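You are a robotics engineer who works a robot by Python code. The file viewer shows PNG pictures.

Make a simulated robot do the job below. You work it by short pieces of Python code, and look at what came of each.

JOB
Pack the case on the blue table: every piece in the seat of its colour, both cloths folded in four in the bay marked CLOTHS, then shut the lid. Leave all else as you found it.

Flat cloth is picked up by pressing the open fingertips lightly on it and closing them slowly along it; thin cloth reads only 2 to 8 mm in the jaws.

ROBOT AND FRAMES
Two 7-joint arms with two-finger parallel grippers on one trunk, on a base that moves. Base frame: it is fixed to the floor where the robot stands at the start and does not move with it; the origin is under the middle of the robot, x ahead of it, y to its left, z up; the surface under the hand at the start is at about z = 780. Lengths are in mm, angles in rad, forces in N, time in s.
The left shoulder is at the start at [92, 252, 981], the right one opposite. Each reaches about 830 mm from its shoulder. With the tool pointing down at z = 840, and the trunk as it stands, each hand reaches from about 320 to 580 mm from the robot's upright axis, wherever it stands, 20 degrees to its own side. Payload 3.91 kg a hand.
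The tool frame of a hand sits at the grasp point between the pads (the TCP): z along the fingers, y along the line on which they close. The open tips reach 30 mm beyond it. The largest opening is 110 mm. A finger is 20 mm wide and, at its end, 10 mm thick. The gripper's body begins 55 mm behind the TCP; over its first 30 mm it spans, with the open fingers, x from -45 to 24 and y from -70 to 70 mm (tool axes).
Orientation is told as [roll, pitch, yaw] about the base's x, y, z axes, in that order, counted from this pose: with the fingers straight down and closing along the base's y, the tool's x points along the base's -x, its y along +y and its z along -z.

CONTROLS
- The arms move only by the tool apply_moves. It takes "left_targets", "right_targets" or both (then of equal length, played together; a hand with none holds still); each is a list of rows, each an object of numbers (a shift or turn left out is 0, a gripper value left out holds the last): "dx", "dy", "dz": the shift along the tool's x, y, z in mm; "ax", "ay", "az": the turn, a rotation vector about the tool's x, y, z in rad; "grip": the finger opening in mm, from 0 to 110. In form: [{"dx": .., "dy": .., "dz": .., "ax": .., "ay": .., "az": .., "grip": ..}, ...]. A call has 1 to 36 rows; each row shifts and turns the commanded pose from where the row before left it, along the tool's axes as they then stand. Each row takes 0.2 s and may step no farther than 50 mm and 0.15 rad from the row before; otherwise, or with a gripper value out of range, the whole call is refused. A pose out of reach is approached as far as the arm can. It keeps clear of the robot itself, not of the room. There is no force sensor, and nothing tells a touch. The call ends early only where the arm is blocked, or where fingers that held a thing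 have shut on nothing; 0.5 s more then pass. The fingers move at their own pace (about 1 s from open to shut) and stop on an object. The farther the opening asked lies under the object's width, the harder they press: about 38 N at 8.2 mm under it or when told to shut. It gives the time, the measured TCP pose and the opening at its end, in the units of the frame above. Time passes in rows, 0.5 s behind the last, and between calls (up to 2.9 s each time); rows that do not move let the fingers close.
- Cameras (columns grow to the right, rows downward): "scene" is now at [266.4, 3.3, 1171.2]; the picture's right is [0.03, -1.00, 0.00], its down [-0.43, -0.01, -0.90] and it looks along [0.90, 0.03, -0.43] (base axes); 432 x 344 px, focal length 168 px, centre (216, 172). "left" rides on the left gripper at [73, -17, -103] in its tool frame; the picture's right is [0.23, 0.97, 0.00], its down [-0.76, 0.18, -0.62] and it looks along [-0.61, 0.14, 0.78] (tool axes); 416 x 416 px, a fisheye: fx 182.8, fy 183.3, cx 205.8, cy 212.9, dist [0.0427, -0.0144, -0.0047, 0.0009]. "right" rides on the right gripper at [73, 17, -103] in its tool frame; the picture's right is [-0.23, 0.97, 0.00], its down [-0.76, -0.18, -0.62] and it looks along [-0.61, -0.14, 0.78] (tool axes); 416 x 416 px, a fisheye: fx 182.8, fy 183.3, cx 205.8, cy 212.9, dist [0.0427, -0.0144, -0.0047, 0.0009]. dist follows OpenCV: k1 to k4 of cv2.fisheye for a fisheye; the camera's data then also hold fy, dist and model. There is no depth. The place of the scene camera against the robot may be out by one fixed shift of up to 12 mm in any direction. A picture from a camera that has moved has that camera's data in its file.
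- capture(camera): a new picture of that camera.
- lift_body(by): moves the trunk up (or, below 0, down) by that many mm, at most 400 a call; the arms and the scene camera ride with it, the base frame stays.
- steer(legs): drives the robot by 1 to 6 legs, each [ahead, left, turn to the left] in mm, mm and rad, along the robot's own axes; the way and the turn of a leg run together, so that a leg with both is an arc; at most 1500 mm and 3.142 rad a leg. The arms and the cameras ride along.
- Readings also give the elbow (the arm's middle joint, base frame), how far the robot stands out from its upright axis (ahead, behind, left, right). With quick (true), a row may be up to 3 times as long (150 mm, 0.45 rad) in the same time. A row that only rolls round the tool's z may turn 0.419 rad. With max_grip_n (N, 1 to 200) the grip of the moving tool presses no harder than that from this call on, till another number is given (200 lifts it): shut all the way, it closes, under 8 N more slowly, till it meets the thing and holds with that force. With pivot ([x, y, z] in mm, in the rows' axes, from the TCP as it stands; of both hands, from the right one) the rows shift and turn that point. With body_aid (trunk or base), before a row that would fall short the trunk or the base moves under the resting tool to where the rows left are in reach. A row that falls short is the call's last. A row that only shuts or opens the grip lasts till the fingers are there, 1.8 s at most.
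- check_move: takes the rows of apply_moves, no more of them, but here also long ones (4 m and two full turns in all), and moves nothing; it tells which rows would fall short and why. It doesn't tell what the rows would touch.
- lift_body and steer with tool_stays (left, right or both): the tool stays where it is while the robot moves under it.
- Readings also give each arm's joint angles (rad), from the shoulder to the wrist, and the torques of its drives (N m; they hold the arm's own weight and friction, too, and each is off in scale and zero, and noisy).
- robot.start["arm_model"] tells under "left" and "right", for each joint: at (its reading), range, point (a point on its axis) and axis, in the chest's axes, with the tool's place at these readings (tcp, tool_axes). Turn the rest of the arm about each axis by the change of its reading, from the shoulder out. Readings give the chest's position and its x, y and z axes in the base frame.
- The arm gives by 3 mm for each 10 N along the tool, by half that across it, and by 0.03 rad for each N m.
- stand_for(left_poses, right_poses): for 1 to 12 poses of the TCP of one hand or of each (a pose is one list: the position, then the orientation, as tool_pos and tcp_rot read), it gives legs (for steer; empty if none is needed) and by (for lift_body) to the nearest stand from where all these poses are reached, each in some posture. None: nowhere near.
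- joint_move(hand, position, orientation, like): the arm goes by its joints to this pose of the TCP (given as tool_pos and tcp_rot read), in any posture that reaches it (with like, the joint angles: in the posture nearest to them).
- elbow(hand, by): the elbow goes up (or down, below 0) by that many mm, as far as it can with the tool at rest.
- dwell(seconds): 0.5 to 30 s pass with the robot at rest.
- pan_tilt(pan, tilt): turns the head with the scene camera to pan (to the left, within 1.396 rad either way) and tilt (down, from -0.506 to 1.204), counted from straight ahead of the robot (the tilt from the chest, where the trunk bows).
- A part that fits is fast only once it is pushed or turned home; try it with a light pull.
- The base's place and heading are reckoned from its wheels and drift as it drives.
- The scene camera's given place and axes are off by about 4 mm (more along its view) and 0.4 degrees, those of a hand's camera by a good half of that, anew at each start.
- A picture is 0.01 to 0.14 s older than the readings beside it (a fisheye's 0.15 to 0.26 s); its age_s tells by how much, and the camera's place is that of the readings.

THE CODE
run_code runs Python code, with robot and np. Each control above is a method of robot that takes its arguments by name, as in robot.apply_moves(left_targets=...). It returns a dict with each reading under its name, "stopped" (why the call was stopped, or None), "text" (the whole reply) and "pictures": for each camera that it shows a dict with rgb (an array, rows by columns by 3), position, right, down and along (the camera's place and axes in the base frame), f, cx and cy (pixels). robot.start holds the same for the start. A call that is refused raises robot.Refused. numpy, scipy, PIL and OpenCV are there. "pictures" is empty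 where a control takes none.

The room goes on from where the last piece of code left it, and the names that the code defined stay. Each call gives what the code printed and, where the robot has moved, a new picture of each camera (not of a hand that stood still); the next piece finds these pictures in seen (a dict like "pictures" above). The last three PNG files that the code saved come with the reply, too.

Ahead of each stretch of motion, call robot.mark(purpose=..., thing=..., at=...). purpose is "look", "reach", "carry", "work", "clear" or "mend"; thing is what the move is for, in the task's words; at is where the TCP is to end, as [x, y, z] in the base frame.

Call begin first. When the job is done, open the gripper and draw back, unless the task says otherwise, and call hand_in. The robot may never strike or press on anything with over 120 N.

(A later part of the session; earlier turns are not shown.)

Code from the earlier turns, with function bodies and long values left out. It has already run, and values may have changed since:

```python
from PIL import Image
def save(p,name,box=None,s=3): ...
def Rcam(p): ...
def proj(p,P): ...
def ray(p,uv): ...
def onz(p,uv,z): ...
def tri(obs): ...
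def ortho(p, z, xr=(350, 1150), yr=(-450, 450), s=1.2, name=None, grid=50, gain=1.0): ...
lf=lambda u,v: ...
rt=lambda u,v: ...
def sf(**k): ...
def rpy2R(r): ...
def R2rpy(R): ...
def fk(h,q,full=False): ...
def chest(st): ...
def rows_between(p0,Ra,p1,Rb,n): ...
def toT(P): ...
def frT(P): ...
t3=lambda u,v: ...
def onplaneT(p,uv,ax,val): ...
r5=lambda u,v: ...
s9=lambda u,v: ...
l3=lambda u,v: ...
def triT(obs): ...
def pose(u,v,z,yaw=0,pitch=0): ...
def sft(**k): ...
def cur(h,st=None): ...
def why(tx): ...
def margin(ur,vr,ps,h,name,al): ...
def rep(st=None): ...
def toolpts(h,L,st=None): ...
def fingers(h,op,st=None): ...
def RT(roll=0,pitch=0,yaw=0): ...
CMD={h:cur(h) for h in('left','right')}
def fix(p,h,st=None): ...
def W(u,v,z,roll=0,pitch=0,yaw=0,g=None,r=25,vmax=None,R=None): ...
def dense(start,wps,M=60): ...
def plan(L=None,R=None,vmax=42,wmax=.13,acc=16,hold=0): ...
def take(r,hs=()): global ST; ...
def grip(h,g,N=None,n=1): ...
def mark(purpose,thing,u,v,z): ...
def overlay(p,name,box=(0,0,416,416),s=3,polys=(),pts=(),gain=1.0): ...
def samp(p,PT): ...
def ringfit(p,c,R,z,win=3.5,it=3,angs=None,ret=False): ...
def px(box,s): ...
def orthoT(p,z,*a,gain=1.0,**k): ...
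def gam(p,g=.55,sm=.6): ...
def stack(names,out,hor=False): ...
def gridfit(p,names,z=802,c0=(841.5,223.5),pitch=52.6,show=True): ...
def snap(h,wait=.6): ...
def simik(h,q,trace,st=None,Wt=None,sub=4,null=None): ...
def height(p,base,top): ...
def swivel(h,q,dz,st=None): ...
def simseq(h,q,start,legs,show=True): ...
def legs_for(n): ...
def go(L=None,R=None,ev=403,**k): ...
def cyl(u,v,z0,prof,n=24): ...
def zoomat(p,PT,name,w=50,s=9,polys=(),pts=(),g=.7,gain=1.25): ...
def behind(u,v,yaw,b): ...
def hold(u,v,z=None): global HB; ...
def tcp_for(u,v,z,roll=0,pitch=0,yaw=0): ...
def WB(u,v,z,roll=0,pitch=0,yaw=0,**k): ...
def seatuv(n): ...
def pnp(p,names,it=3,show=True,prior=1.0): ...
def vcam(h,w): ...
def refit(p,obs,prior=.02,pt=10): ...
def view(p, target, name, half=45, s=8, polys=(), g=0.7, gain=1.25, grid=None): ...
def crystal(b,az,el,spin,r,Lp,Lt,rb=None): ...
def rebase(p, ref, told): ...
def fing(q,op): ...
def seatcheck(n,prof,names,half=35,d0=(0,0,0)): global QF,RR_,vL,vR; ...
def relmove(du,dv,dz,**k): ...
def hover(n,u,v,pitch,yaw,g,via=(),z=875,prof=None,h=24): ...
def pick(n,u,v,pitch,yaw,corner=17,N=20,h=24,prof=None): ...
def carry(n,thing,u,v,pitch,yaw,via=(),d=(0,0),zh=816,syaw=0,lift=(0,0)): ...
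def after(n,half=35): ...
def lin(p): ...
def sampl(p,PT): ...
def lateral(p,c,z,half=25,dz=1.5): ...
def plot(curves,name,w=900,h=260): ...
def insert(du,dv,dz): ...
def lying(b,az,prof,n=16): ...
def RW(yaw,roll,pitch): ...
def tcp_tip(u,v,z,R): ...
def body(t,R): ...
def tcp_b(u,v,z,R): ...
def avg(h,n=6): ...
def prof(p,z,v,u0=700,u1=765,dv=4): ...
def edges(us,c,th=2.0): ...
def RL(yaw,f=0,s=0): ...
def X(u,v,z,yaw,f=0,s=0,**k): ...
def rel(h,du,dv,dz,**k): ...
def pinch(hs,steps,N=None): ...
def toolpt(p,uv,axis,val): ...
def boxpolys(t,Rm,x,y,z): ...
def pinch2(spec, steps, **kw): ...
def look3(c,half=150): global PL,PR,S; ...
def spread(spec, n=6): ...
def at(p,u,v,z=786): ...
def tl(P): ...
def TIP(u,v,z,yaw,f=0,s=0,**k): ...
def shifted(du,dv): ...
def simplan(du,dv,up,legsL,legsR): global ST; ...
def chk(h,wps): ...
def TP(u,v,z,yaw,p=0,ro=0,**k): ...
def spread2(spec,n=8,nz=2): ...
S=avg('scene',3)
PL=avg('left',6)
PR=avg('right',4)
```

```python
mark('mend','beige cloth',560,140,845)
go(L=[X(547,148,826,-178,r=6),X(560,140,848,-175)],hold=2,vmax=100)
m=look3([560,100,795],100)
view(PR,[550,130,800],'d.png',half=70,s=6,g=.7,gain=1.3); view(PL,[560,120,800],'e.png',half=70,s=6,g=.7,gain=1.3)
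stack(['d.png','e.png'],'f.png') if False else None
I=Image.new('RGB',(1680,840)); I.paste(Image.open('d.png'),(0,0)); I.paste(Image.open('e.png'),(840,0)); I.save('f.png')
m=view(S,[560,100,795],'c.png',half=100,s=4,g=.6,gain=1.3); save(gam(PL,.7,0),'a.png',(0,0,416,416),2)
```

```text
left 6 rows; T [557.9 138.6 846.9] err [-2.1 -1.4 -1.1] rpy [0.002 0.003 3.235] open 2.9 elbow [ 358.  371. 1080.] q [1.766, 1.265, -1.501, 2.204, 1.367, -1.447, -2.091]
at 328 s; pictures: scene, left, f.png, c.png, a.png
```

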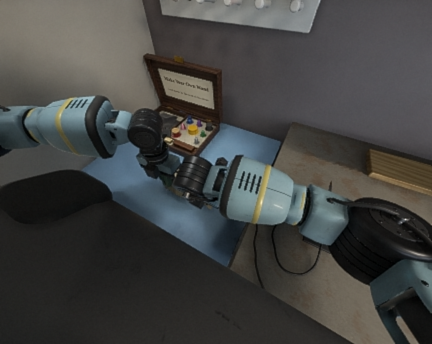

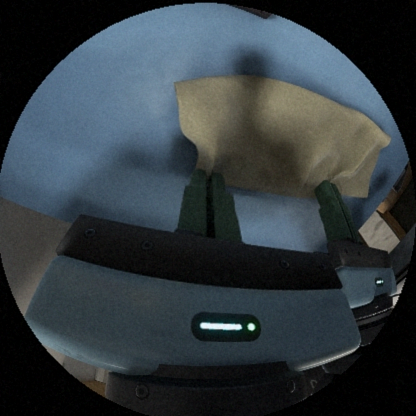

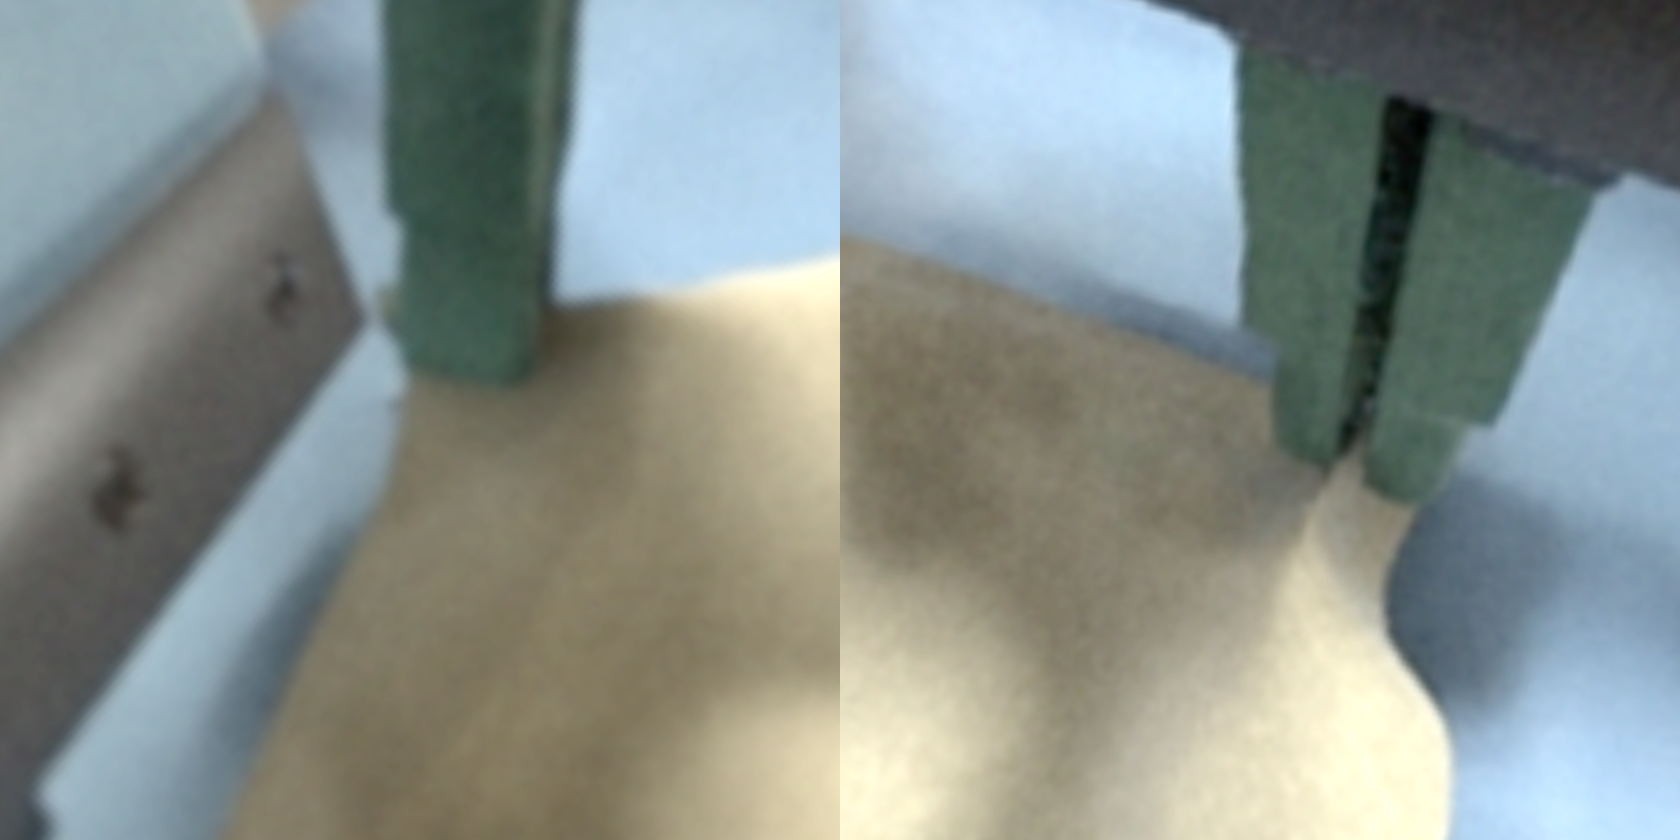

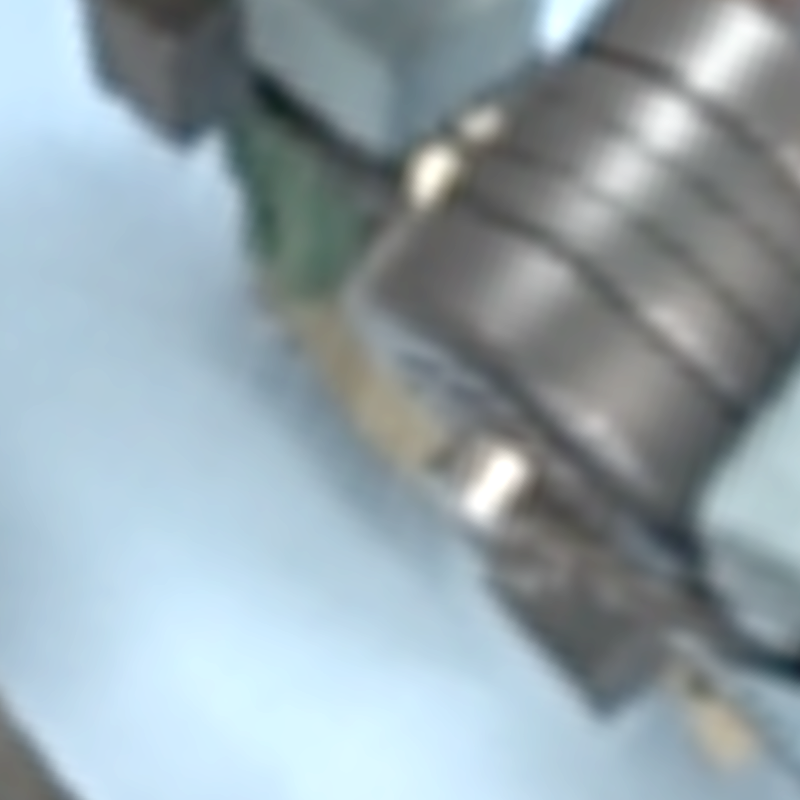

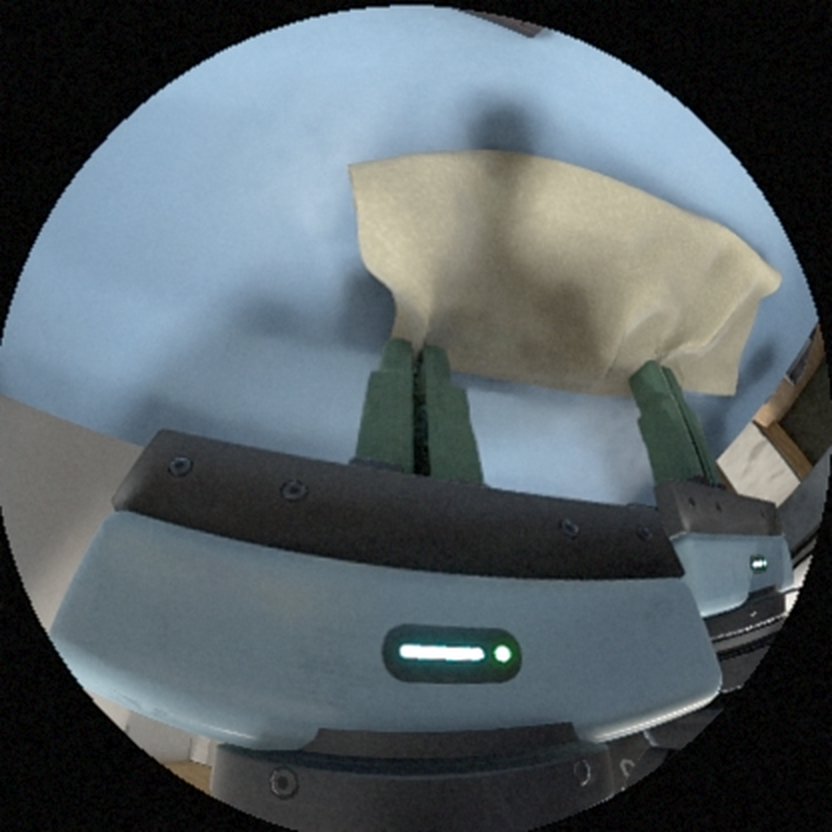

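```python
S=avg('scene',8)
def cross(p,d=4): 
    p=np.array(p,float); return [np.array([frT(p+[d,0,0]),frT(p-[d,0,0])]),np.array([frT(p+[0,d,0]),frT(p-[0,d,0])])]
m=view(S,[555,100,795],'c.png',half=70,s=6,g=.7,gain=1.4,polys=cross([525,139,782])+cross([540,90,782])+cross([555,40,782]))
orthoT(PL,783,(480,740),(-130,220),3,'d.png',gain=1.5,grid=20)
orthoT(PR,783,(480,740),(-130,220),3,'e.png',gain=1.5,grid=20)
```

```text
at 328 s; pictures: c.png, d.png, e.png
```

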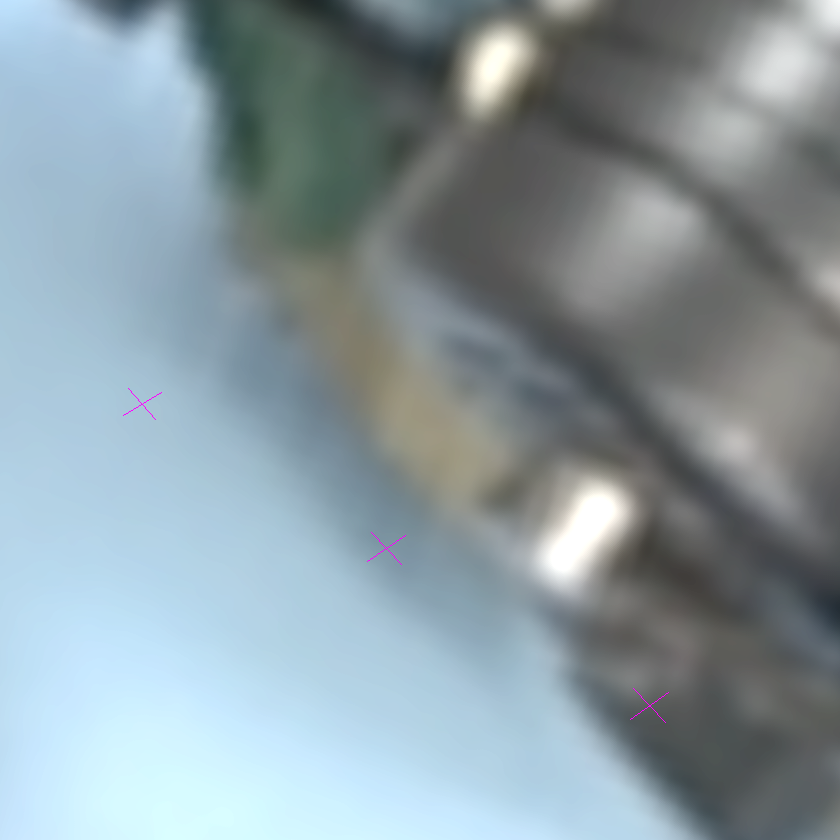

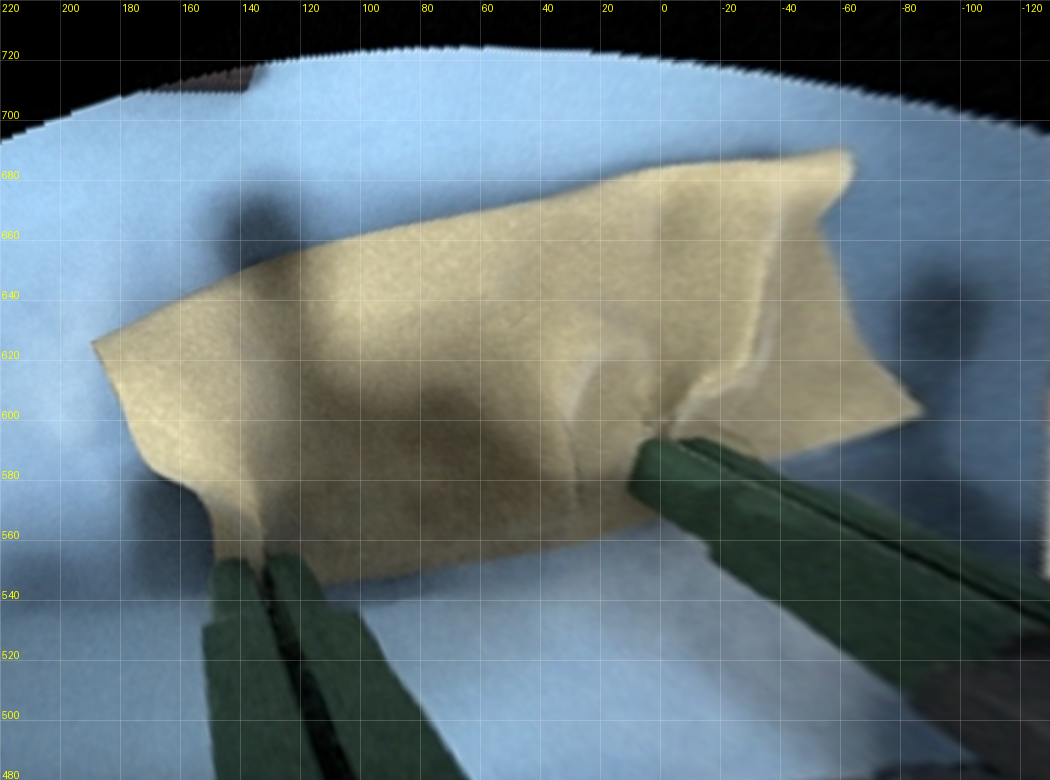

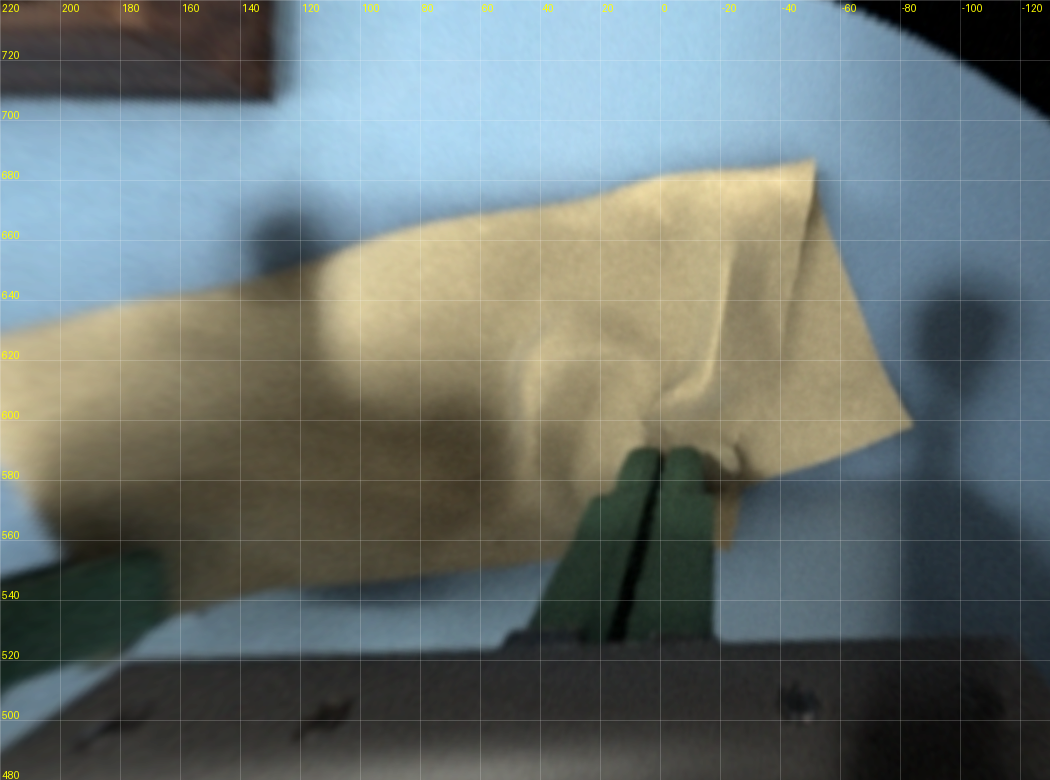

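```python
wp=[TP(582,-2,792,-180,.3,-.05,r=6),TP(579,18,793,-180,.3,-.19,r=6),TP(579,20,779.2,-180,.3,-.2,vmax=40)]
chk('right',wp); go(R=wp,dry=True)
```

```text
every row is in reach
right elbow maxv -319.0 minz 1007.0 end [ 524. -329. 1007.] margin 0.11 j 2 [ 1.72 -0.26 -1.65  1.42 -2.23  1.38  1.76]
4 rows; every row is in reach
at 328 s; pictures: scene
```

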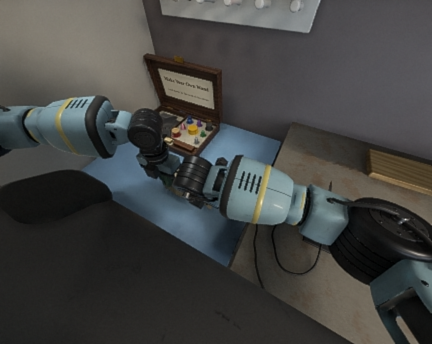

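```python
mark('mend','beige cloth',570,14,808)
go(R=wp,hold=2,vmax=80)
m=look3([555,100,795],70)
orthoT(PL,783,(480,740),(-130,220),3,'d.png',gain=1.5,grid=20)
```

```text
right 7 rows; T [570.2  13.6 812. ] err [ 0.1 -0.7  4.7] rpy [-0.215  0.298  3.077] open 1.9 elbow [ 524. -331. 1008.] q [1.726, -0.253, -1.646, 1.436, -2.234, 1.388, 1.768]
at 330 s; pictures: scene, right, b.png, c.png, d.png
```

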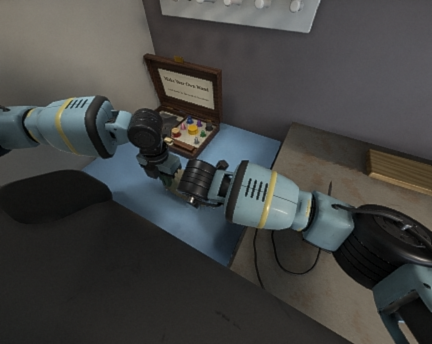

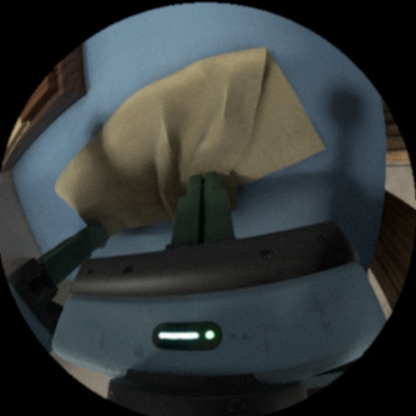

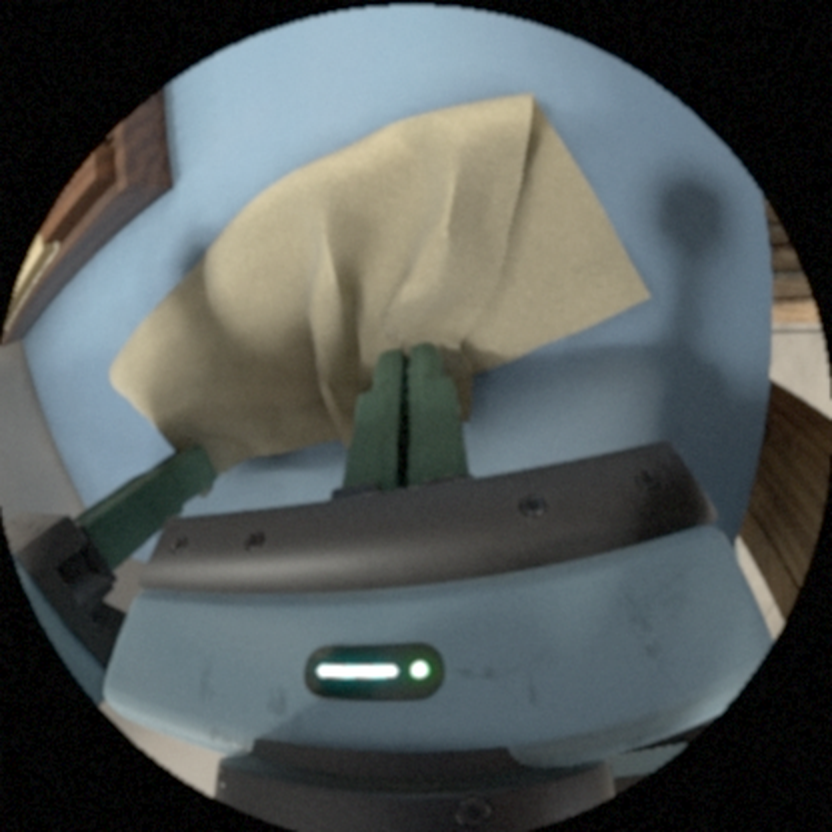

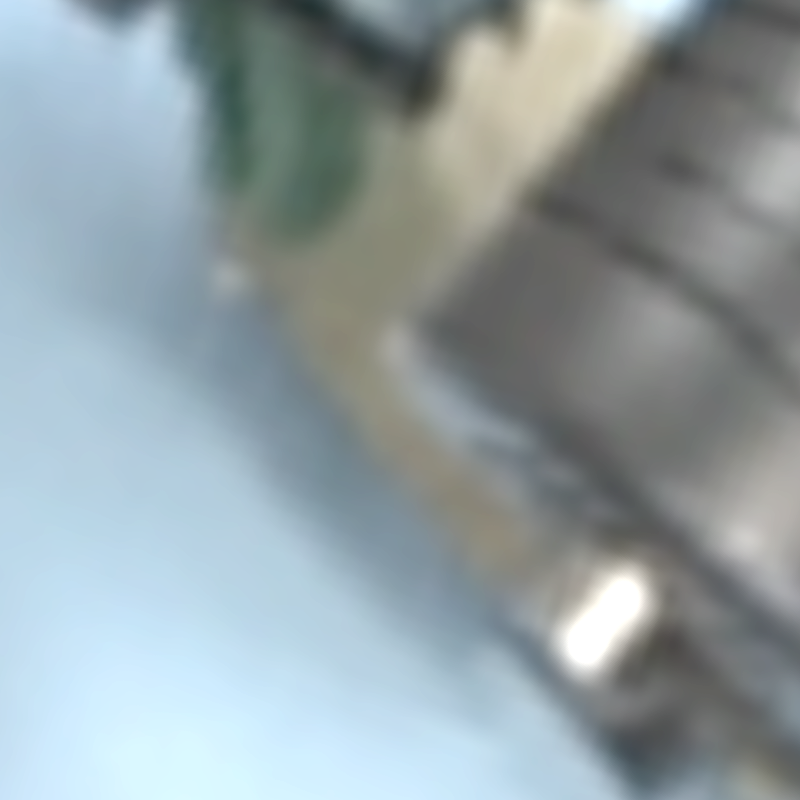

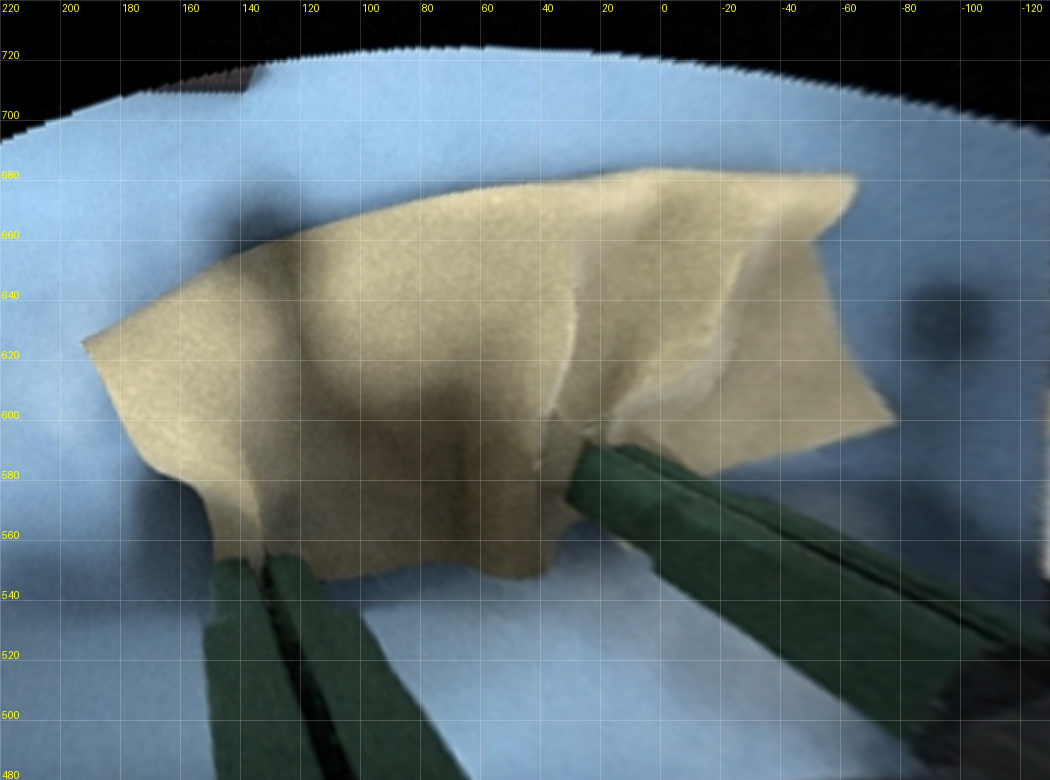

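```python
mark('mend','beige cloth',538,171,830)
d=frT([538,171,830])-CMD['left'][0]; dl=CMD['left'][1].T@d
rows=[dict(dx=float(dl[0]*f),dy=float(dl[1]*f),dz=float(dl[2]*f),grip=0.) for f in (.03,.07,.18,.2,.2,.17,.15)]+[dict(dx=0.)]
print(robot.check_move(left_targets=rows)['text'])
r=robot.apply_moves(left_targets=rows,max_grip_n=4); take(r); CMD['left']=(frT([538,171,830]),CMD['left'][1]); rep()
m=look3([555,110,795],80)
orthoT(PL,783,(480,740),(-130,220),3,'d.png',gain=1.5,grid=20)
```

```text
every row is in reach
left T [535.3 169.2 828.7] rpy [0.005 0.    3.237] open 3.5 elbow [ 322.  384. 1085.] q [1.71, 1.379, -1.52, 2.232, 1.332, -1.372, -2.164]
right T [569.5  15.  811.9] rpy [-0.218  0.295  3.077] open 1.9 elbow [ 524. -330. 1008.] q [1.724, -0.253, -1.646, 1.436, -2.234, 1.384, 1.768]
base [ 158.8 -187.2] -0.009 chest [ 212. -188. 1126.] t 331.8 stopped None
at 332 s; pictures: scene, left, b.png, c.png, d.png
```

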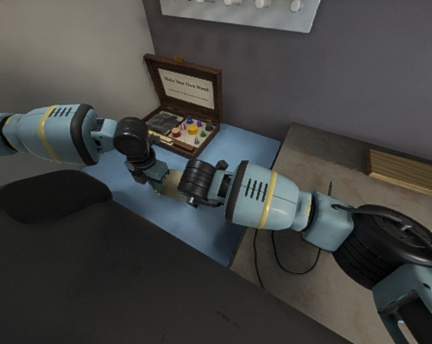

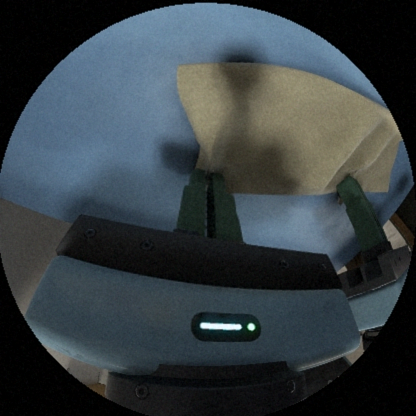

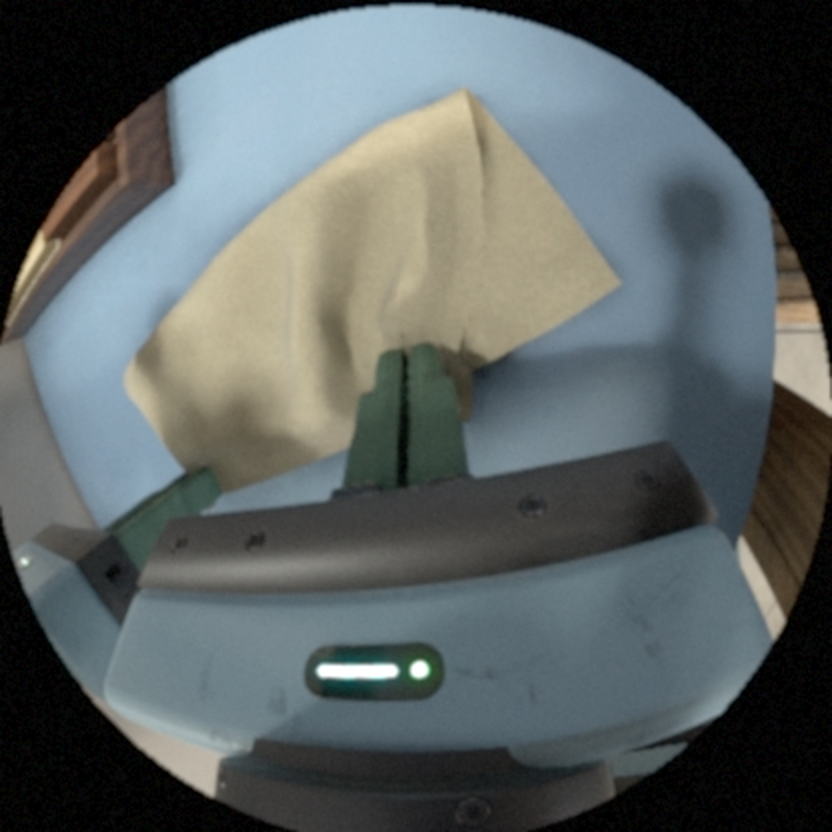

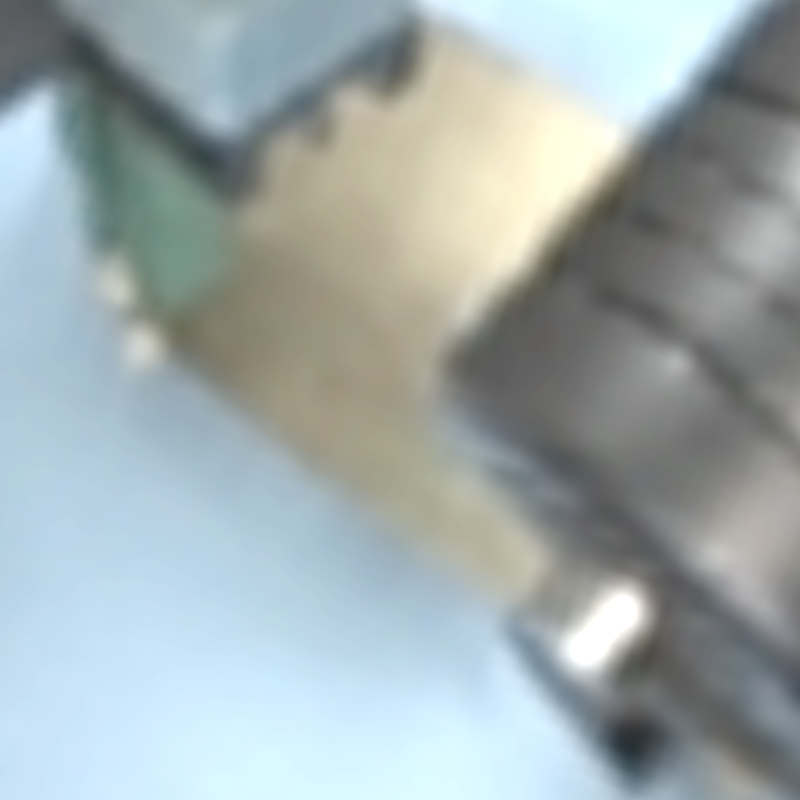

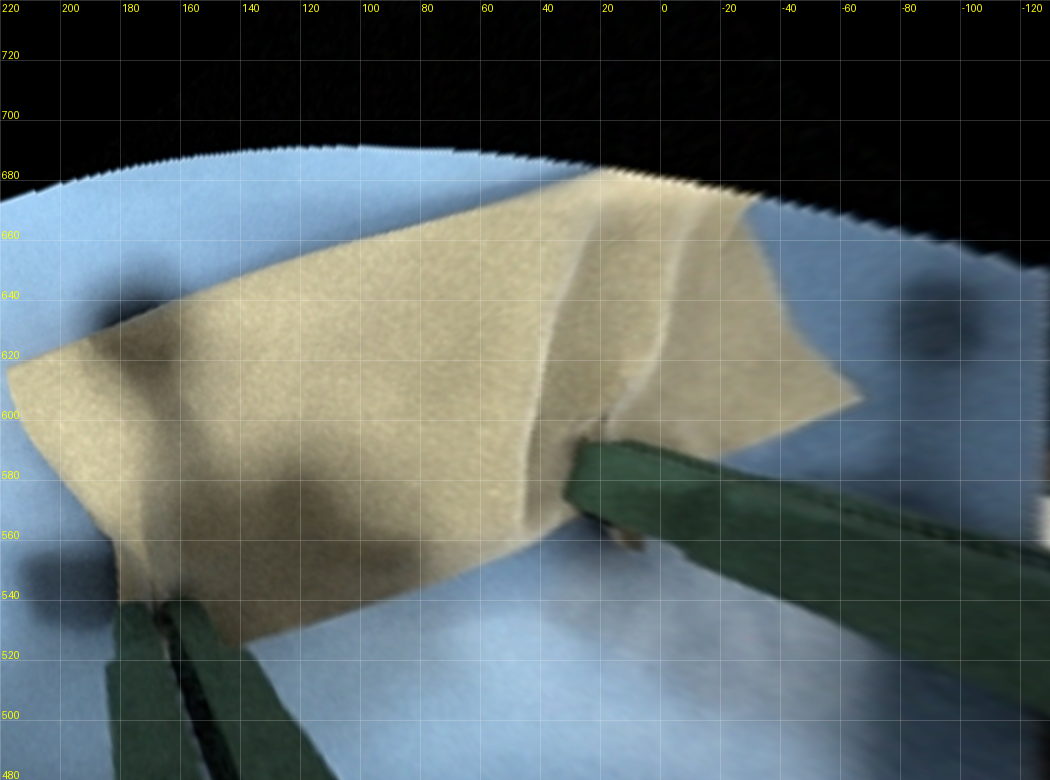

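```python
orthoT(PR,783,(480,740),(-110,240),3,'e.png',gain=1.5,grid=20)
print(triT([(PR,(620/2,283/2)),(PL,proj(PL,frT([607,-68,783])))]))
view(PR,[535,165,798],'d.png',half=50,s=8,g=.7,gain=1.3); view(PL,[540,165,798],'f.png',half=50,s=8,g=.7,gain=1.3)
I=Image.new('RGB',(1600,800)); I.paste(Image.open('d.png'),(0,0)); I.paste(Image.open('f.png'),(800,0)); I.save('f.png')
S=avg('scene',8)
m=view(S,[530,150,792],'c.png',half=50,s=8,g=.7,gain=1.4,polys=cross([515,160,782])+cross([515,160,797])+cross([535,169,799]))
```

```text
(array([603.6, -64.6, 785.3]), [[-0.9, -4.6], [-1.2, 2.1]])
at 332 s; pictures: d.png, f.png, c.png
```

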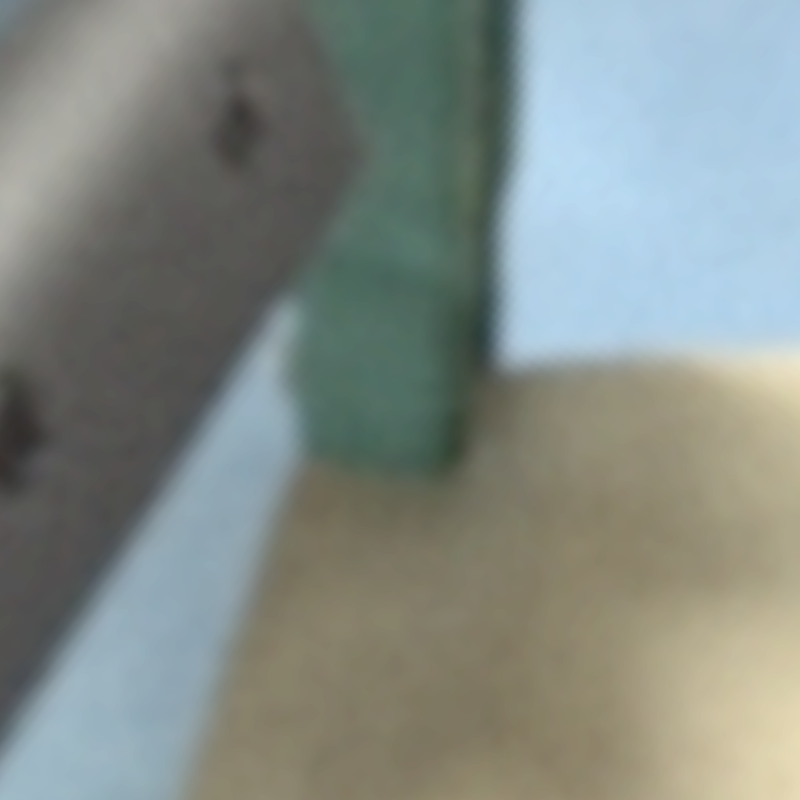

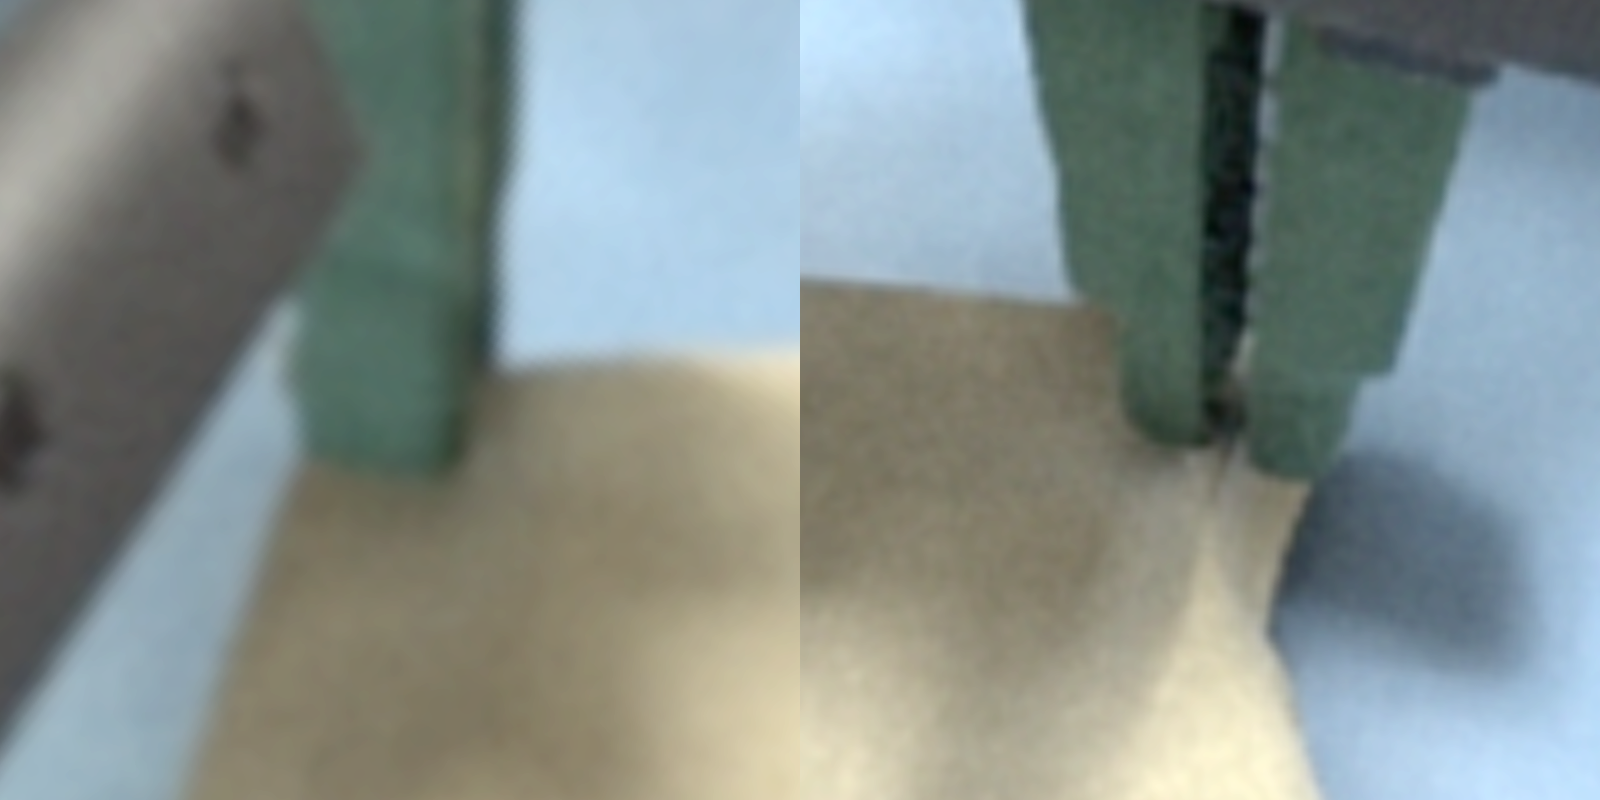

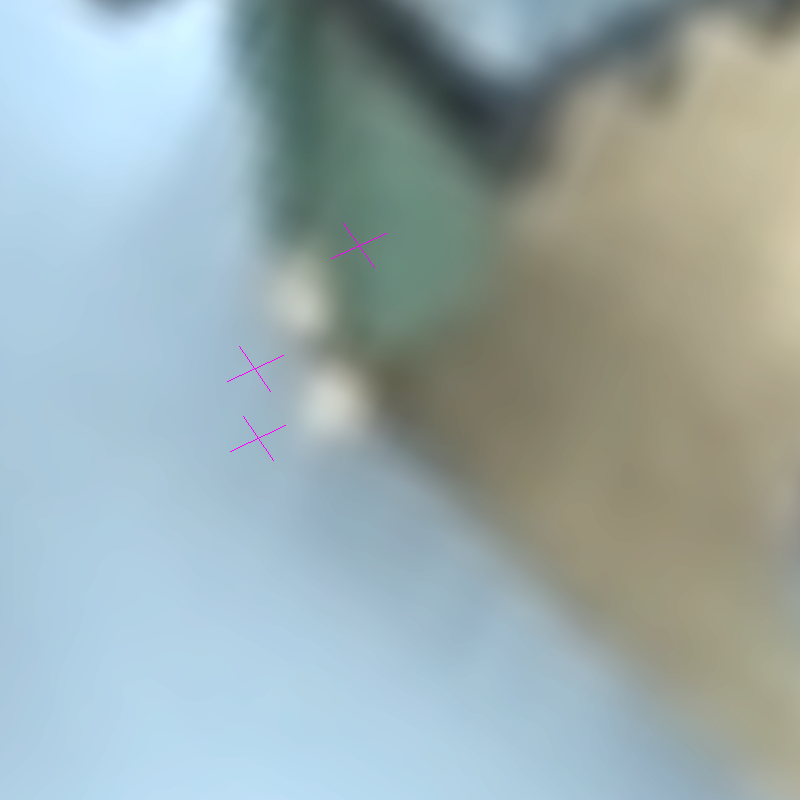

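```python
mark('mend','beige cloth',582,160,868)
go(L=[X(546,169,846,-174,r=10),X(582,159,868,-172)],hold=2,vmax=100)
m=look3([555,120,795],80)
orthoT(PL,783,(480,740),(-110,240),3,'d.png',gain=1.5,grid=20)
```

```text
left 6 rows; T [579.5 157.9 867.1] err [-2.5 -1.1 -0.9] rpy [-0.002  0.003  3.286] open 1.9 elbow [ 359.  371. 1089.] q [1.834, 1.271, -1.496, 2.126, 1.429, -1.48, -2.129]
at 333 s; pictures: scene, left, b.png, c.png, d.png
```

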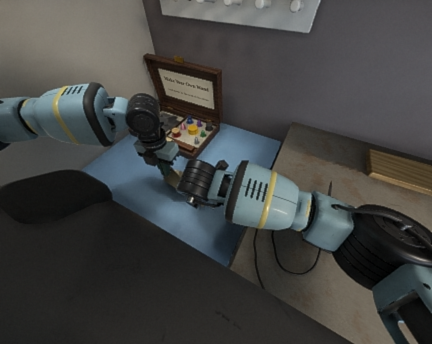

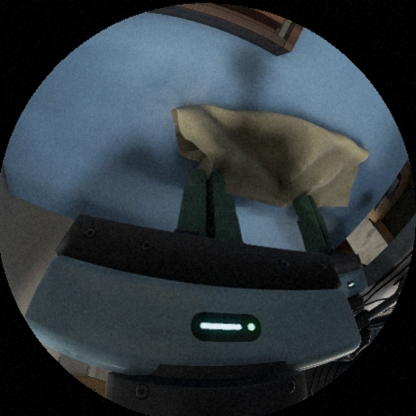

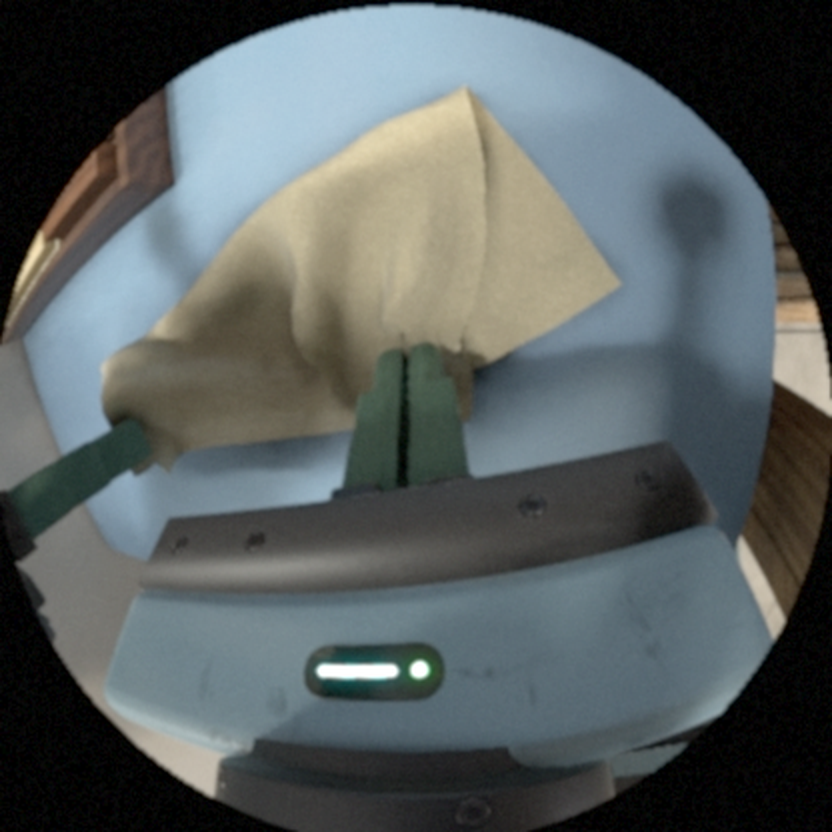

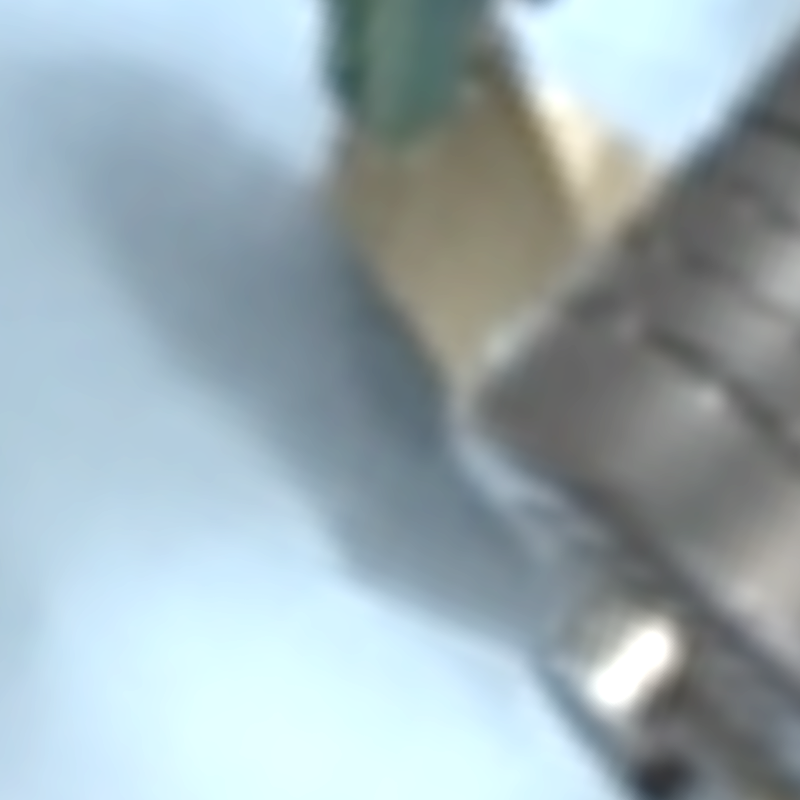

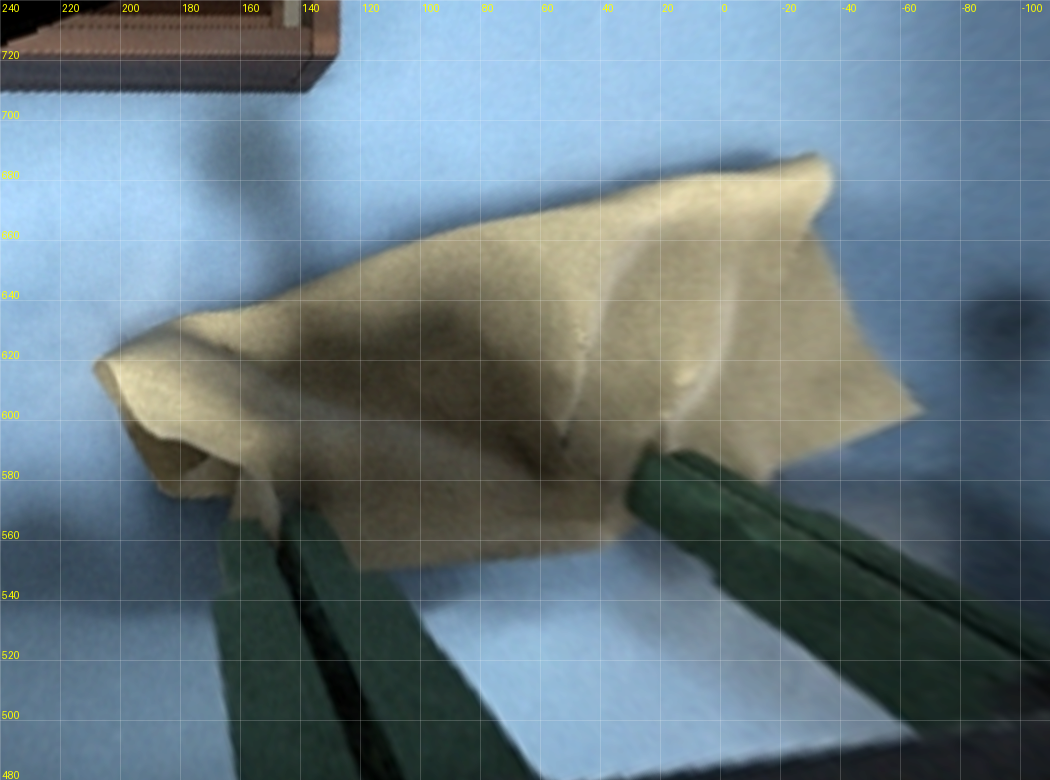

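```python
PR=avg('right',10); PL=avg('left',8); S=avg('scene',8)
mr=view(PR,[575,150,828],'d.png',half=50,s=8,g=.6,gain=1.3); ml=view(PL,[580,160,825],'f.png',half=60,s=800/120,g=.6,gain=1.3)
I=Image.new('RGB',(1600,800)); I.paste(Image.open('d.png'),(0,0)); I.paste(Image.open('f.png'),(800,0)); I.save('f.png')
ms=view(S,[575,150,820],'c.png',half=50,s=8,g=.7,gain=1.4,polys=cross([579.5,158,837]))
save(gam(PR,.6,0),'b.png',(30,150,130,250),8)
r=robot.capture(camera='left'); print(r.get('left_opening'))
```

```text
None
at 333 s; pictures: f.png, c.png, b.png
```

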